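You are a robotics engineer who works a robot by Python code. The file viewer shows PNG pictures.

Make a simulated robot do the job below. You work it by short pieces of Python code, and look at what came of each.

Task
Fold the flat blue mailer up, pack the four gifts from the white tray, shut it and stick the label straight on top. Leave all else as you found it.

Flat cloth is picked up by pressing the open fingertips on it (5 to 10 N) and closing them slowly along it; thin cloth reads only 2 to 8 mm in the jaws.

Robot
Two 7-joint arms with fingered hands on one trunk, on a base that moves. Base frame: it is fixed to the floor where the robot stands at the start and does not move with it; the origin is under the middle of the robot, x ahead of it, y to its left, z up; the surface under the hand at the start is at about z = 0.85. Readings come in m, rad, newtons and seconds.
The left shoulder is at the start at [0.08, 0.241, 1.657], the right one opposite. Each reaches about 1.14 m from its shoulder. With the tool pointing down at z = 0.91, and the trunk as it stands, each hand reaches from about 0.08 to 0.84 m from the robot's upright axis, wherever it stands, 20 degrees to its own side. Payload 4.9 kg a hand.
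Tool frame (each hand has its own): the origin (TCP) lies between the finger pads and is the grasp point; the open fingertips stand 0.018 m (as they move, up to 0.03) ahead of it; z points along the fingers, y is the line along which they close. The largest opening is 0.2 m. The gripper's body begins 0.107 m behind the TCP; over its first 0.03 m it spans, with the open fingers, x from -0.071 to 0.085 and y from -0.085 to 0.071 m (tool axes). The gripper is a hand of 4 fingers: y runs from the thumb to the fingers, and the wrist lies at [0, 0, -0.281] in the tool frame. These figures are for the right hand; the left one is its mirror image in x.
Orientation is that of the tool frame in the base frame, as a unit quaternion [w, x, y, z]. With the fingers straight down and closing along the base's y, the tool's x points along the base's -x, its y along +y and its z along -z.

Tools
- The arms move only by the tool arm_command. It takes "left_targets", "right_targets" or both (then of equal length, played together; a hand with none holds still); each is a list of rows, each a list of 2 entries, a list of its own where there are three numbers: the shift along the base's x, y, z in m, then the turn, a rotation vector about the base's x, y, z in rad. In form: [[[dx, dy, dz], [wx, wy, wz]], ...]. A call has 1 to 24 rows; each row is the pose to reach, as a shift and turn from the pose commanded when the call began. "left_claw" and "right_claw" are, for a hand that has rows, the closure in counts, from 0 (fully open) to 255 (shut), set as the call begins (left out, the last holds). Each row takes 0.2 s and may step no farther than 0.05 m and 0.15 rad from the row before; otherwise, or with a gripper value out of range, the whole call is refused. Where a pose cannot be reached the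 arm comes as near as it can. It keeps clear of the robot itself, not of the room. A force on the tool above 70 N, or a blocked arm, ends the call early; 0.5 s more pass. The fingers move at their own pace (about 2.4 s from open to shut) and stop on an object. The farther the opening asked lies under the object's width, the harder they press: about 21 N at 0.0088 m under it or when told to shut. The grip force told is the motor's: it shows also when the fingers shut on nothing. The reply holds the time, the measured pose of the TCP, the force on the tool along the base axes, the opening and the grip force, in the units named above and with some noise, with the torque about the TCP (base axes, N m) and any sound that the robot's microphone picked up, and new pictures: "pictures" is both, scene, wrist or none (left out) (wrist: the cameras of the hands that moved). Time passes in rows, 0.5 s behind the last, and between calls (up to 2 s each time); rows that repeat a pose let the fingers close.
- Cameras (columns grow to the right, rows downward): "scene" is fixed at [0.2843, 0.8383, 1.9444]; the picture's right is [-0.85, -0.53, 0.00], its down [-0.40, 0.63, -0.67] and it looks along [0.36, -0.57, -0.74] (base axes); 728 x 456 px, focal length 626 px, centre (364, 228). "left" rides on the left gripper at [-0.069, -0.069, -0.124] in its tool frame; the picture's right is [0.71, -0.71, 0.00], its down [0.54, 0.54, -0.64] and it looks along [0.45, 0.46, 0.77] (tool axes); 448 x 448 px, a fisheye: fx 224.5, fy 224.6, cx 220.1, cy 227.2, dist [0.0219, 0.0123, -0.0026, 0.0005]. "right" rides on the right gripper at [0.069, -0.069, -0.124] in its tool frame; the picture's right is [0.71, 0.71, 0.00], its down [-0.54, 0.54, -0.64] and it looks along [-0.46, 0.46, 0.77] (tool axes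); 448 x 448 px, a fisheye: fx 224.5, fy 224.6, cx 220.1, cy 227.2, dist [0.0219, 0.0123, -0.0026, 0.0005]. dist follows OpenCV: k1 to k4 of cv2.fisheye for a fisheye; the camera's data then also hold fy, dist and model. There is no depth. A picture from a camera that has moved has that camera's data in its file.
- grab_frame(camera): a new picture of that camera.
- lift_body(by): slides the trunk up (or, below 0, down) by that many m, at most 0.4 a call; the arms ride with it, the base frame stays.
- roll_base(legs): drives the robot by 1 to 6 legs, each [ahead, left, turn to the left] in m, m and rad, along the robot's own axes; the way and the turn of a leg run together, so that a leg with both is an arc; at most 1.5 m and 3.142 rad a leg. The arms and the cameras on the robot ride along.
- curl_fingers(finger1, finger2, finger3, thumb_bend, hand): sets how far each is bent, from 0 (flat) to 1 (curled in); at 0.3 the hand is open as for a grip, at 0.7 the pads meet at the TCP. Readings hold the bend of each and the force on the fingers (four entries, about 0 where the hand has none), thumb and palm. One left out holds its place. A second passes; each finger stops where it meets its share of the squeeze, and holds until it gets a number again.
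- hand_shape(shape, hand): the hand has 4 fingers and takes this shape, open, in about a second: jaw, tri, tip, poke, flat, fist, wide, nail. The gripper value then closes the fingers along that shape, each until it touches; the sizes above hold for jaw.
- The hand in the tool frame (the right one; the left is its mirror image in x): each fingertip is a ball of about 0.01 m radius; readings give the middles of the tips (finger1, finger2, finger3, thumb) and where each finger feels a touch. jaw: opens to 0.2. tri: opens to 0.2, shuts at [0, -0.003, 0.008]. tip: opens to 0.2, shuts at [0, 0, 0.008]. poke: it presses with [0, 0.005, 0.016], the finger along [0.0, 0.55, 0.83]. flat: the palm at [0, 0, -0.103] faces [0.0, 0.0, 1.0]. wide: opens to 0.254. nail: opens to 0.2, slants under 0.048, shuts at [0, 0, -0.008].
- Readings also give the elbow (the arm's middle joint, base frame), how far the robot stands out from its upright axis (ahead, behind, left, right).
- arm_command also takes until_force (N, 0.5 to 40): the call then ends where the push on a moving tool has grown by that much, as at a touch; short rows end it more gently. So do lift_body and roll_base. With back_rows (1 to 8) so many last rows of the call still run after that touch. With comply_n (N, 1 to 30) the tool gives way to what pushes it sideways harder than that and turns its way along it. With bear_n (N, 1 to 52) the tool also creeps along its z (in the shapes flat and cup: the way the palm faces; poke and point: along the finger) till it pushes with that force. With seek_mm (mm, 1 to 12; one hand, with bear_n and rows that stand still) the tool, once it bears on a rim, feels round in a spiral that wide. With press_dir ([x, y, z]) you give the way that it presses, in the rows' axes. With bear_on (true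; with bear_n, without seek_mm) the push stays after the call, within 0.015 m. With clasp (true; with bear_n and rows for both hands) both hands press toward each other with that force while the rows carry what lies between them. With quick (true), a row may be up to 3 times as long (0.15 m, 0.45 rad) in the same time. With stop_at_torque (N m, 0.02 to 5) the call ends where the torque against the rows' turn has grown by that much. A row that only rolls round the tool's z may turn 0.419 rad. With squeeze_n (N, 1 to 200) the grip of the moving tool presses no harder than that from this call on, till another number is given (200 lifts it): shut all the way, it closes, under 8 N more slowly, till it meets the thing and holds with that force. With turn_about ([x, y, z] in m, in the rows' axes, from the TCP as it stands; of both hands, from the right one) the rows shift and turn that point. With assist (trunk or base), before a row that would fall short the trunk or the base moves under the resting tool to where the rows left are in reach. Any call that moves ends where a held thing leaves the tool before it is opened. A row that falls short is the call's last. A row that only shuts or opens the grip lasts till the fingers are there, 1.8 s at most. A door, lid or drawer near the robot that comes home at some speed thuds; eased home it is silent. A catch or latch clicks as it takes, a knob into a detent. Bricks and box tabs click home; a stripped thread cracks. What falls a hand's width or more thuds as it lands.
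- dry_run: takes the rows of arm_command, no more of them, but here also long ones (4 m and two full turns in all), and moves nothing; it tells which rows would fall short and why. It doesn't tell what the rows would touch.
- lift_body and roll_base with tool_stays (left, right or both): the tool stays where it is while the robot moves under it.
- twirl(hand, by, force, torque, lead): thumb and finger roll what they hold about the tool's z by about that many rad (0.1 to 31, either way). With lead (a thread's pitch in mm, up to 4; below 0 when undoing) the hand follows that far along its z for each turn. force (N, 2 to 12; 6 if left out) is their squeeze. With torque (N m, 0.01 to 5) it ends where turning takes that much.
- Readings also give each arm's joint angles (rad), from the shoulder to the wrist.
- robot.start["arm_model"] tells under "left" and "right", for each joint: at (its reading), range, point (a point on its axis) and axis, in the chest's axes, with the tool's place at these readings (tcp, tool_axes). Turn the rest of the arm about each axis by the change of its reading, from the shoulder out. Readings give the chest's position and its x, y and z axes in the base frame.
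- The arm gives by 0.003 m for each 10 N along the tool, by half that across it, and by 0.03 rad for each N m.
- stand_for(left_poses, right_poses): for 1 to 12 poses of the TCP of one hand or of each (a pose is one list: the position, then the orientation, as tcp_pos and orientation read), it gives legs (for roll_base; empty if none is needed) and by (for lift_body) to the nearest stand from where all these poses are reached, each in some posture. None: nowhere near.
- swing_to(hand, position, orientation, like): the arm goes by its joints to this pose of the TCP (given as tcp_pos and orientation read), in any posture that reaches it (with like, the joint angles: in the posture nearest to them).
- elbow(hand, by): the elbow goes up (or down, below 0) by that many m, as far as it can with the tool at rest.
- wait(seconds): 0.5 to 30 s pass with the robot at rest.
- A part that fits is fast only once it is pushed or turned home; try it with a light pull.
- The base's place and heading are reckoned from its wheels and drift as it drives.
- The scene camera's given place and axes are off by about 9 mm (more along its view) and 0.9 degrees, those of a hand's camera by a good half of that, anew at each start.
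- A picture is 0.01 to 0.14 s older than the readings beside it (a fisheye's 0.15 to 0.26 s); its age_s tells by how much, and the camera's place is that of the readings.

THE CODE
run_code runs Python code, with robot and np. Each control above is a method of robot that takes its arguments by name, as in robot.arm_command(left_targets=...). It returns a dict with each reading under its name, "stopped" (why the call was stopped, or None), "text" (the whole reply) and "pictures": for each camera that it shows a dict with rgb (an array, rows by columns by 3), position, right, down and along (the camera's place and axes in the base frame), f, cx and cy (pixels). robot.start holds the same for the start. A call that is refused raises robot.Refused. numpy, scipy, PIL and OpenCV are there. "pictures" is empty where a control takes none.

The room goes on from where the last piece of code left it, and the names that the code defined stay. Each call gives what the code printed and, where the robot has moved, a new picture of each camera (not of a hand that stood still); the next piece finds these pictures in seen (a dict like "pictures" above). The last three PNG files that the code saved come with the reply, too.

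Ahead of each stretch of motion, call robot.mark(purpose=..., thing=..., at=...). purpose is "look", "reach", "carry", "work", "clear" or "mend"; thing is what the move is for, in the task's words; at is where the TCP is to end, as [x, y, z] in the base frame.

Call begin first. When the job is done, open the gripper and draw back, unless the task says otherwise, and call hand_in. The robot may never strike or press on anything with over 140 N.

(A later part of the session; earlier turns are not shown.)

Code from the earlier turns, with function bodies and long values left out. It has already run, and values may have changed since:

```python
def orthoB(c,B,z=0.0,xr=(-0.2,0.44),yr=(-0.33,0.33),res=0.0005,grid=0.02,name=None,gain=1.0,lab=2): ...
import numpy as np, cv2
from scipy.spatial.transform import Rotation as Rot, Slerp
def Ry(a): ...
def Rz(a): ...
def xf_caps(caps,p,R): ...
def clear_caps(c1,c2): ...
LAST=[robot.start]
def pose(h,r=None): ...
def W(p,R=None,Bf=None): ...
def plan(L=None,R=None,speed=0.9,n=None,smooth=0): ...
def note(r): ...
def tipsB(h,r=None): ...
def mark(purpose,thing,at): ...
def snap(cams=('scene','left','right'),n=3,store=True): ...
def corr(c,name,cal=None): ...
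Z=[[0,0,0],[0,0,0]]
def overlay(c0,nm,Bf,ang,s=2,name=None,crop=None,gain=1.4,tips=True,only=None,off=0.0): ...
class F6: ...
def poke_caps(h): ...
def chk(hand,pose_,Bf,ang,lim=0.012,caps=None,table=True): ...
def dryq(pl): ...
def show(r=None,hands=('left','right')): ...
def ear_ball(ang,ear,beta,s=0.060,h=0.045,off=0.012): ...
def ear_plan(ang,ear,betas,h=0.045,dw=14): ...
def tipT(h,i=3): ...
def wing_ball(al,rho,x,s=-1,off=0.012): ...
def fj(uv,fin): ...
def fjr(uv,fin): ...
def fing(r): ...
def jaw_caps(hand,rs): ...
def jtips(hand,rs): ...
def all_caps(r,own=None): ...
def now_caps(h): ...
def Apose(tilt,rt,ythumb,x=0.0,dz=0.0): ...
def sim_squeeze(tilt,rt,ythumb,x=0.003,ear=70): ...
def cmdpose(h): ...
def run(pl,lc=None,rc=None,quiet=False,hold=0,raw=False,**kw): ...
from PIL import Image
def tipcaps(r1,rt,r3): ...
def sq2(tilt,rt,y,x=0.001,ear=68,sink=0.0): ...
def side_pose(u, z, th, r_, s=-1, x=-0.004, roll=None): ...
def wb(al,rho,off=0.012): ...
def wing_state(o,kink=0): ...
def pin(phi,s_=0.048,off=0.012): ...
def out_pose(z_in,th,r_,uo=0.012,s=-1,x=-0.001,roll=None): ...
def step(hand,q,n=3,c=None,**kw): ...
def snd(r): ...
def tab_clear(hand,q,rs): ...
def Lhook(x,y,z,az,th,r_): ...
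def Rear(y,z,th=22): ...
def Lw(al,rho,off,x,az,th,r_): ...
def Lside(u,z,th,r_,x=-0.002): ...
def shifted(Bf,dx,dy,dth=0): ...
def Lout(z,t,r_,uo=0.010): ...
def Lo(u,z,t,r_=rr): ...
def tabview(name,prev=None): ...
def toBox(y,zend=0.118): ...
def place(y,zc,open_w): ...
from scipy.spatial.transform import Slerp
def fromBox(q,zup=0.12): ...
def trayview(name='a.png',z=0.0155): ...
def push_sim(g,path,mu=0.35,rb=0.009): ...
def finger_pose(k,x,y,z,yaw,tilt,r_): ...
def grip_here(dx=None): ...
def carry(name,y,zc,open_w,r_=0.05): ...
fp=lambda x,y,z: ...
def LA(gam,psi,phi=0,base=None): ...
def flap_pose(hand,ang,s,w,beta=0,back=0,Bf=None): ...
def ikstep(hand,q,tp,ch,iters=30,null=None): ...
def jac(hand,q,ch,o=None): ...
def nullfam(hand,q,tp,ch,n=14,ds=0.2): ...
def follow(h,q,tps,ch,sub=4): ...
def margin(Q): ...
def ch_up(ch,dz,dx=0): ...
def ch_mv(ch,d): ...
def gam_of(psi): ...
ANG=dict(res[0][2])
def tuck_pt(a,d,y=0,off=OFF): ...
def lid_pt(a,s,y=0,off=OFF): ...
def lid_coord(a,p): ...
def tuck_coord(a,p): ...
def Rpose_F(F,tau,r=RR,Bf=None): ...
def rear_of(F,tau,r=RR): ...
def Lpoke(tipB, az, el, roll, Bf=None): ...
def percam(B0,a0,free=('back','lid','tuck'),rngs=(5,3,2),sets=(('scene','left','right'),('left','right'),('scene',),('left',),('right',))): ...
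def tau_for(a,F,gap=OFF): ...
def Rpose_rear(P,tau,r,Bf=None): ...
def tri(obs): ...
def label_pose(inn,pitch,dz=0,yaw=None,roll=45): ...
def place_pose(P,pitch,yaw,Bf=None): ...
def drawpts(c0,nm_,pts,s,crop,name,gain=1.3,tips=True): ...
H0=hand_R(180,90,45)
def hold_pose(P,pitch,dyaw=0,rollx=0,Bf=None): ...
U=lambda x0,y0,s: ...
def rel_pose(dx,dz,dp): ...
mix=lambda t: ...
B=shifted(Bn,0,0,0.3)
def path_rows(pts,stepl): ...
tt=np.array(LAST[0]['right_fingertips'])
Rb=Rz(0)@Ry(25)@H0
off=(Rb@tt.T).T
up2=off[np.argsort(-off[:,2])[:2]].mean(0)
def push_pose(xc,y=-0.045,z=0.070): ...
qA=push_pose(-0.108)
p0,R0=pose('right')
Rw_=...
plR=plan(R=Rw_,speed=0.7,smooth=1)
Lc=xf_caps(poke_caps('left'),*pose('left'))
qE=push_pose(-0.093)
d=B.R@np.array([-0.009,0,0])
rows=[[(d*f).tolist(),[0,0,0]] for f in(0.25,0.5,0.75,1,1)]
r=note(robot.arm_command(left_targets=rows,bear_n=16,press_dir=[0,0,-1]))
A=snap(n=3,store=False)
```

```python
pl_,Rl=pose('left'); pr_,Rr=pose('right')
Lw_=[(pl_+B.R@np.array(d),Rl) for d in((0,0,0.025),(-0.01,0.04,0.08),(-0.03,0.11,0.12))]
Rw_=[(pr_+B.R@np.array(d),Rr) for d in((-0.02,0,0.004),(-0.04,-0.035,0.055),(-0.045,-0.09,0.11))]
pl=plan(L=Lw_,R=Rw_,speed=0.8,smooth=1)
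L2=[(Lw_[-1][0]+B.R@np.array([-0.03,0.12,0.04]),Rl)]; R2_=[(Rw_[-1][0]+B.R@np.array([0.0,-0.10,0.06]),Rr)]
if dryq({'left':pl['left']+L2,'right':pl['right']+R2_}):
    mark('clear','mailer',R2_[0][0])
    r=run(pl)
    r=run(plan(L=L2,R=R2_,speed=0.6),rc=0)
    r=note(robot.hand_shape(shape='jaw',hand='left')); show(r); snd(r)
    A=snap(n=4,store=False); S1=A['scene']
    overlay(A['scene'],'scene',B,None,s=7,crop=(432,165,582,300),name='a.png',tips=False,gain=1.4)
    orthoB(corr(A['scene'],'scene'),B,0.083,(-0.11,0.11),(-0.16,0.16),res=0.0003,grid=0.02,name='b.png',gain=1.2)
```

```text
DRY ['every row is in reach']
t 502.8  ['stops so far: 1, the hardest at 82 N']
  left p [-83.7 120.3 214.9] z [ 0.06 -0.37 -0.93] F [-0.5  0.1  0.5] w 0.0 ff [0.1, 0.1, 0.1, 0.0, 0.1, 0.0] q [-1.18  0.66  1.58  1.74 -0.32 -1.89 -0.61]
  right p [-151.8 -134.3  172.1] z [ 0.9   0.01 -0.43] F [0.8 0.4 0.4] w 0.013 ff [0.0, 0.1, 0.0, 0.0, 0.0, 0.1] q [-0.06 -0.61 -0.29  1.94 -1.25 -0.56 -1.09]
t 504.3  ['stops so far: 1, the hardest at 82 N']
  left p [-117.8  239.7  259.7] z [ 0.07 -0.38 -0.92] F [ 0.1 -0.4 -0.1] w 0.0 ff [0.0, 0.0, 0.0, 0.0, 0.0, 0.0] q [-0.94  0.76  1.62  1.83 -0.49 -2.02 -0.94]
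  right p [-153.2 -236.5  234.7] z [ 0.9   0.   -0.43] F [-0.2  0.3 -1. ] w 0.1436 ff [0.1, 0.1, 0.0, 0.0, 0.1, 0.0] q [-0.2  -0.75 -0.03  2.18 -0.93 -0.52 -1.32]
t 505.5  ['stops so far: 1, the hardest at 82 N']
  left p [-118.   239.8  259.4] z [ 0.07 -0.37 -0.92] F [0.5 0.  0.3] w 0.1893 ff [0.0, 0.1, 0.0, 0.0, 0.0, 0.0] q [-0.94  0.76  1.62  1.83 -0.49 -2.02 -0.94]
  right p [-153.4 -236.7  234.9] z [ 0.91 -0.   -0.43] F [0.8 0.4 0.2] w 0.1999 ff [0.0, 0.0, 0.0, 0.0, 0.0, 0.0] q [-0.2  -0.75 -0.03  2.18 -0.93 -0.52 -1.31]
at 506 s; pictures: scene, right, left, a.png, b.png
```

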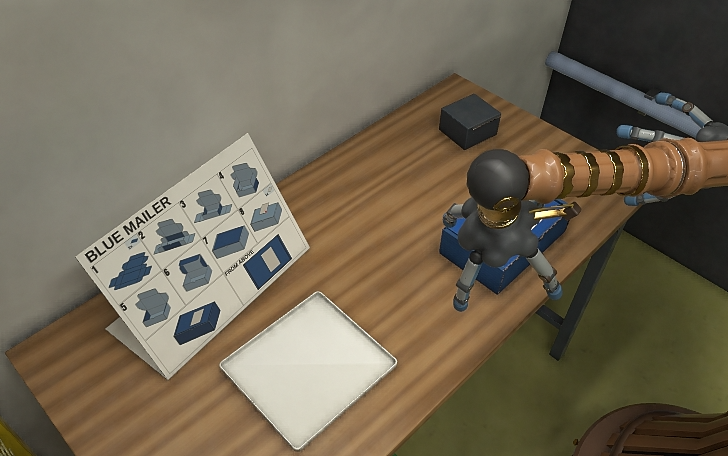

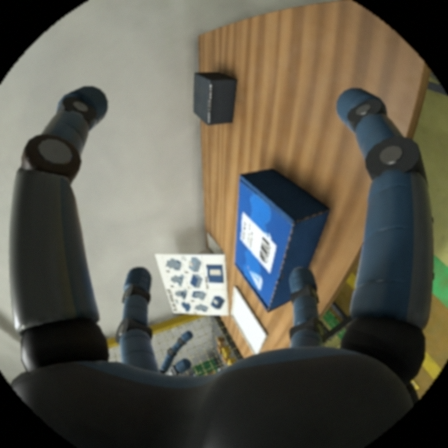

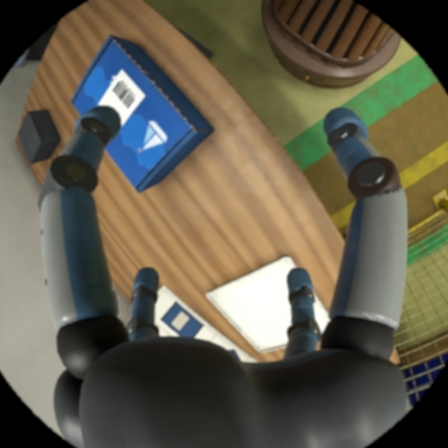

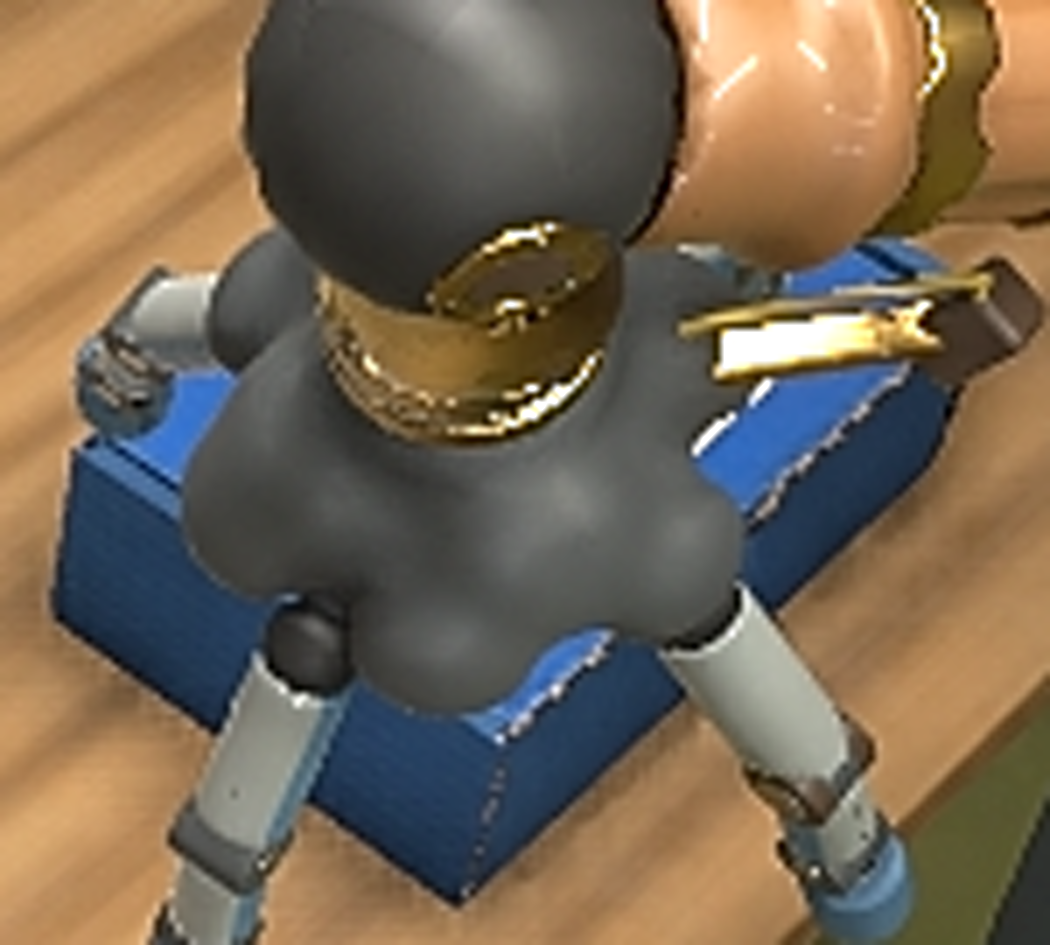

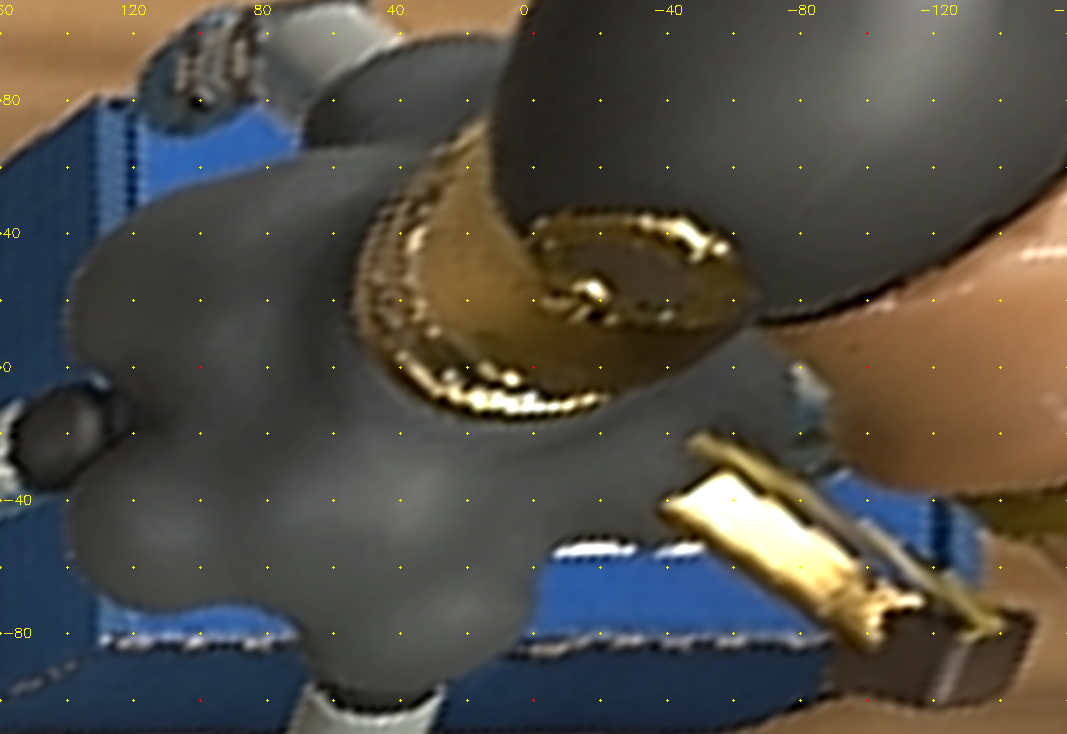

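```python
A0=dict(A)
r=note(robot.wait(seconds=10)); snd(r)
A=snap(n=4,store=False)
i0=overlay(A0['right'],'right',B,None,s=5,crop=(225,160,340,320),tips=False,gain=1.9); i1=overlay(A['right'],'right',B,None,s=5,crop=(225,160,340,320),tips=False,gain=1.9)
Image.fromarray(np.hstack([i0,i1])).save('a.png')
orthoB(corr(A['right'],'right'),B,0.083,(-0.11,0.11),(-0.16,0.16),res=0.0003,grid=0.02,name='b.png',gain=1.3)
s0=robot.start['pictures']['scene']['rgb'].astype(float); s1=A['scene']['rgb'].astype(float)
Image.fromarray(cv2.resize((0.5*s0+0.5*s1).astype(np.uint8),None,fx=1.7,fy=1.7,interpolation=cv2.INTER_CUBIC)).save('c.png')
percam(B,{**ANG,'front':88,'back':90,'lid':90},free=('front','back','lid'),rngs=(4,3,2),sets=(('scene','left','right'),('left','right')))
print(r['text'].split('\n')[-1])
```

```text
('scene', 'left', 'right') 422 [ 0.9 -1.2] 0.3 {'front': 87.1, 'back': 93.7, 'lid': 85.5}
('left', 'right') 346 [3.4 0.6] 0.0 {'front': 85.1, 'back': 94.8, 'lid': 85.4}
stops so far: 1, the hardest at 82 N
at 516 s; pictures: scene, left, a.png, b.png, c.png
```

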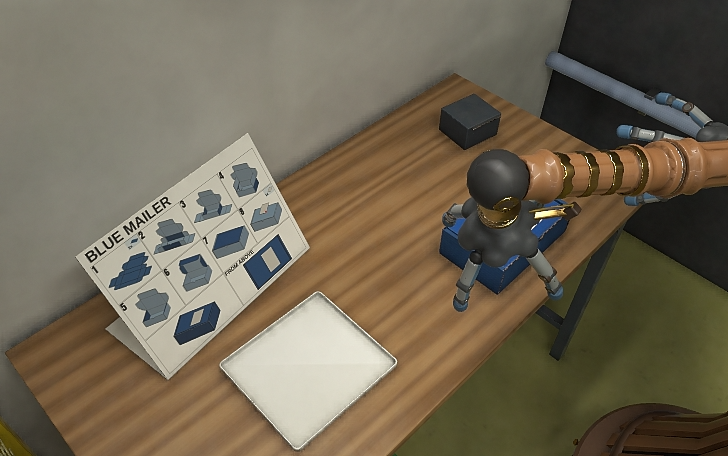

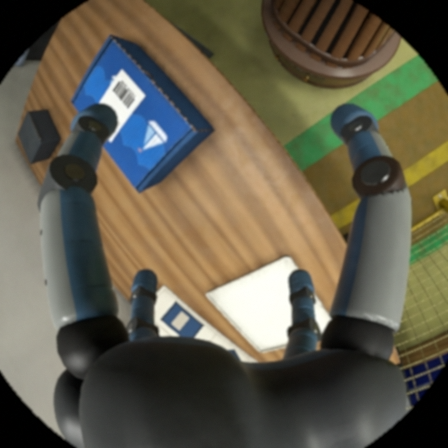

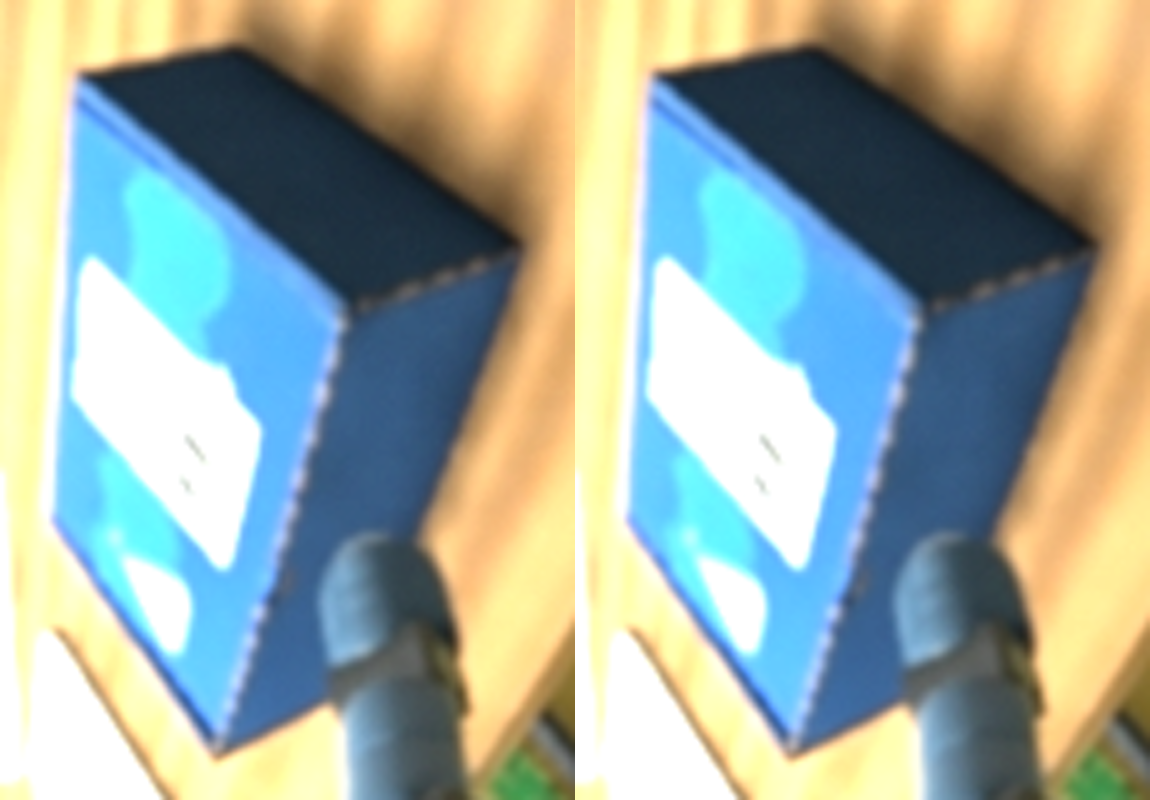

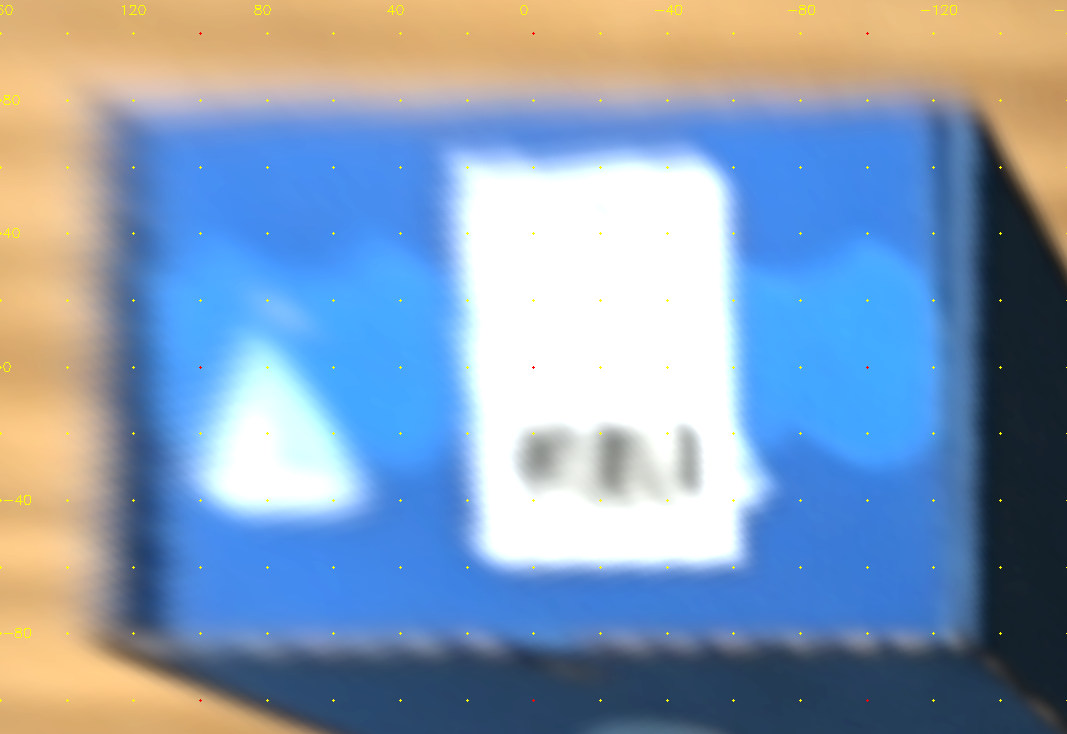

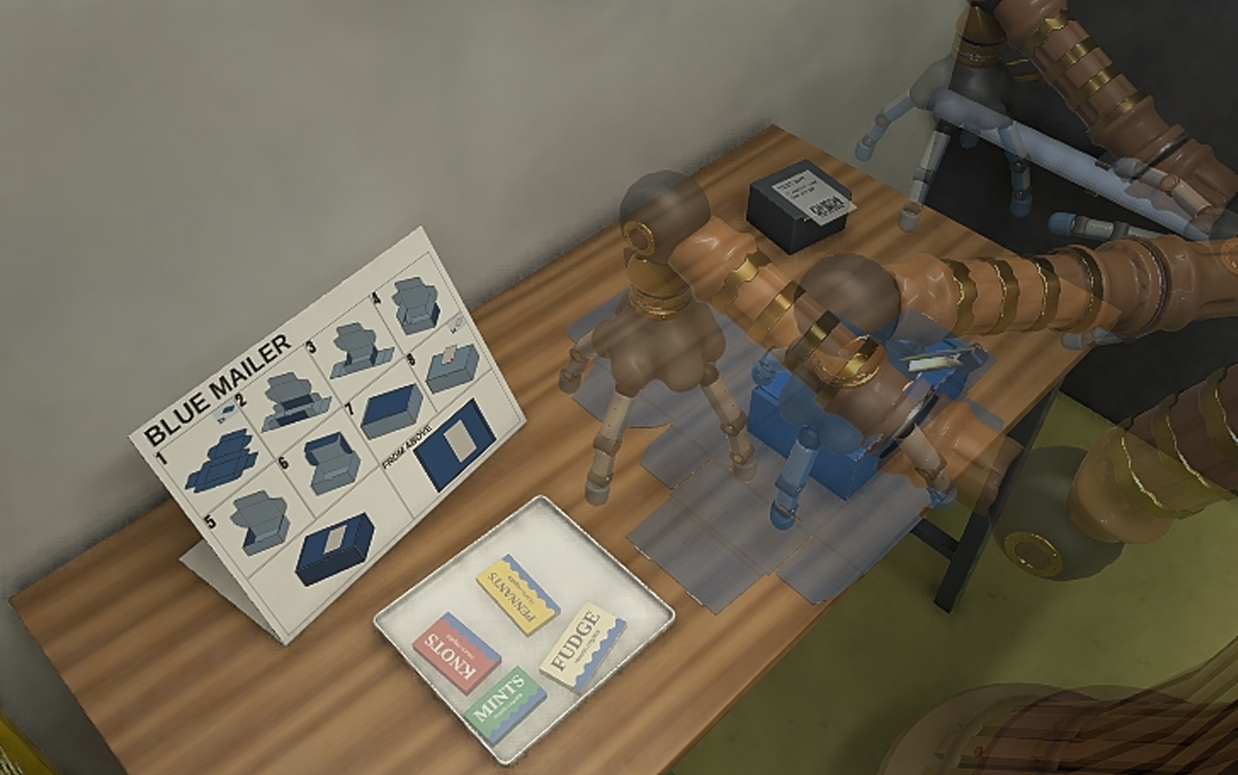

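Request:
hand_in()

```text
Handed in.
```

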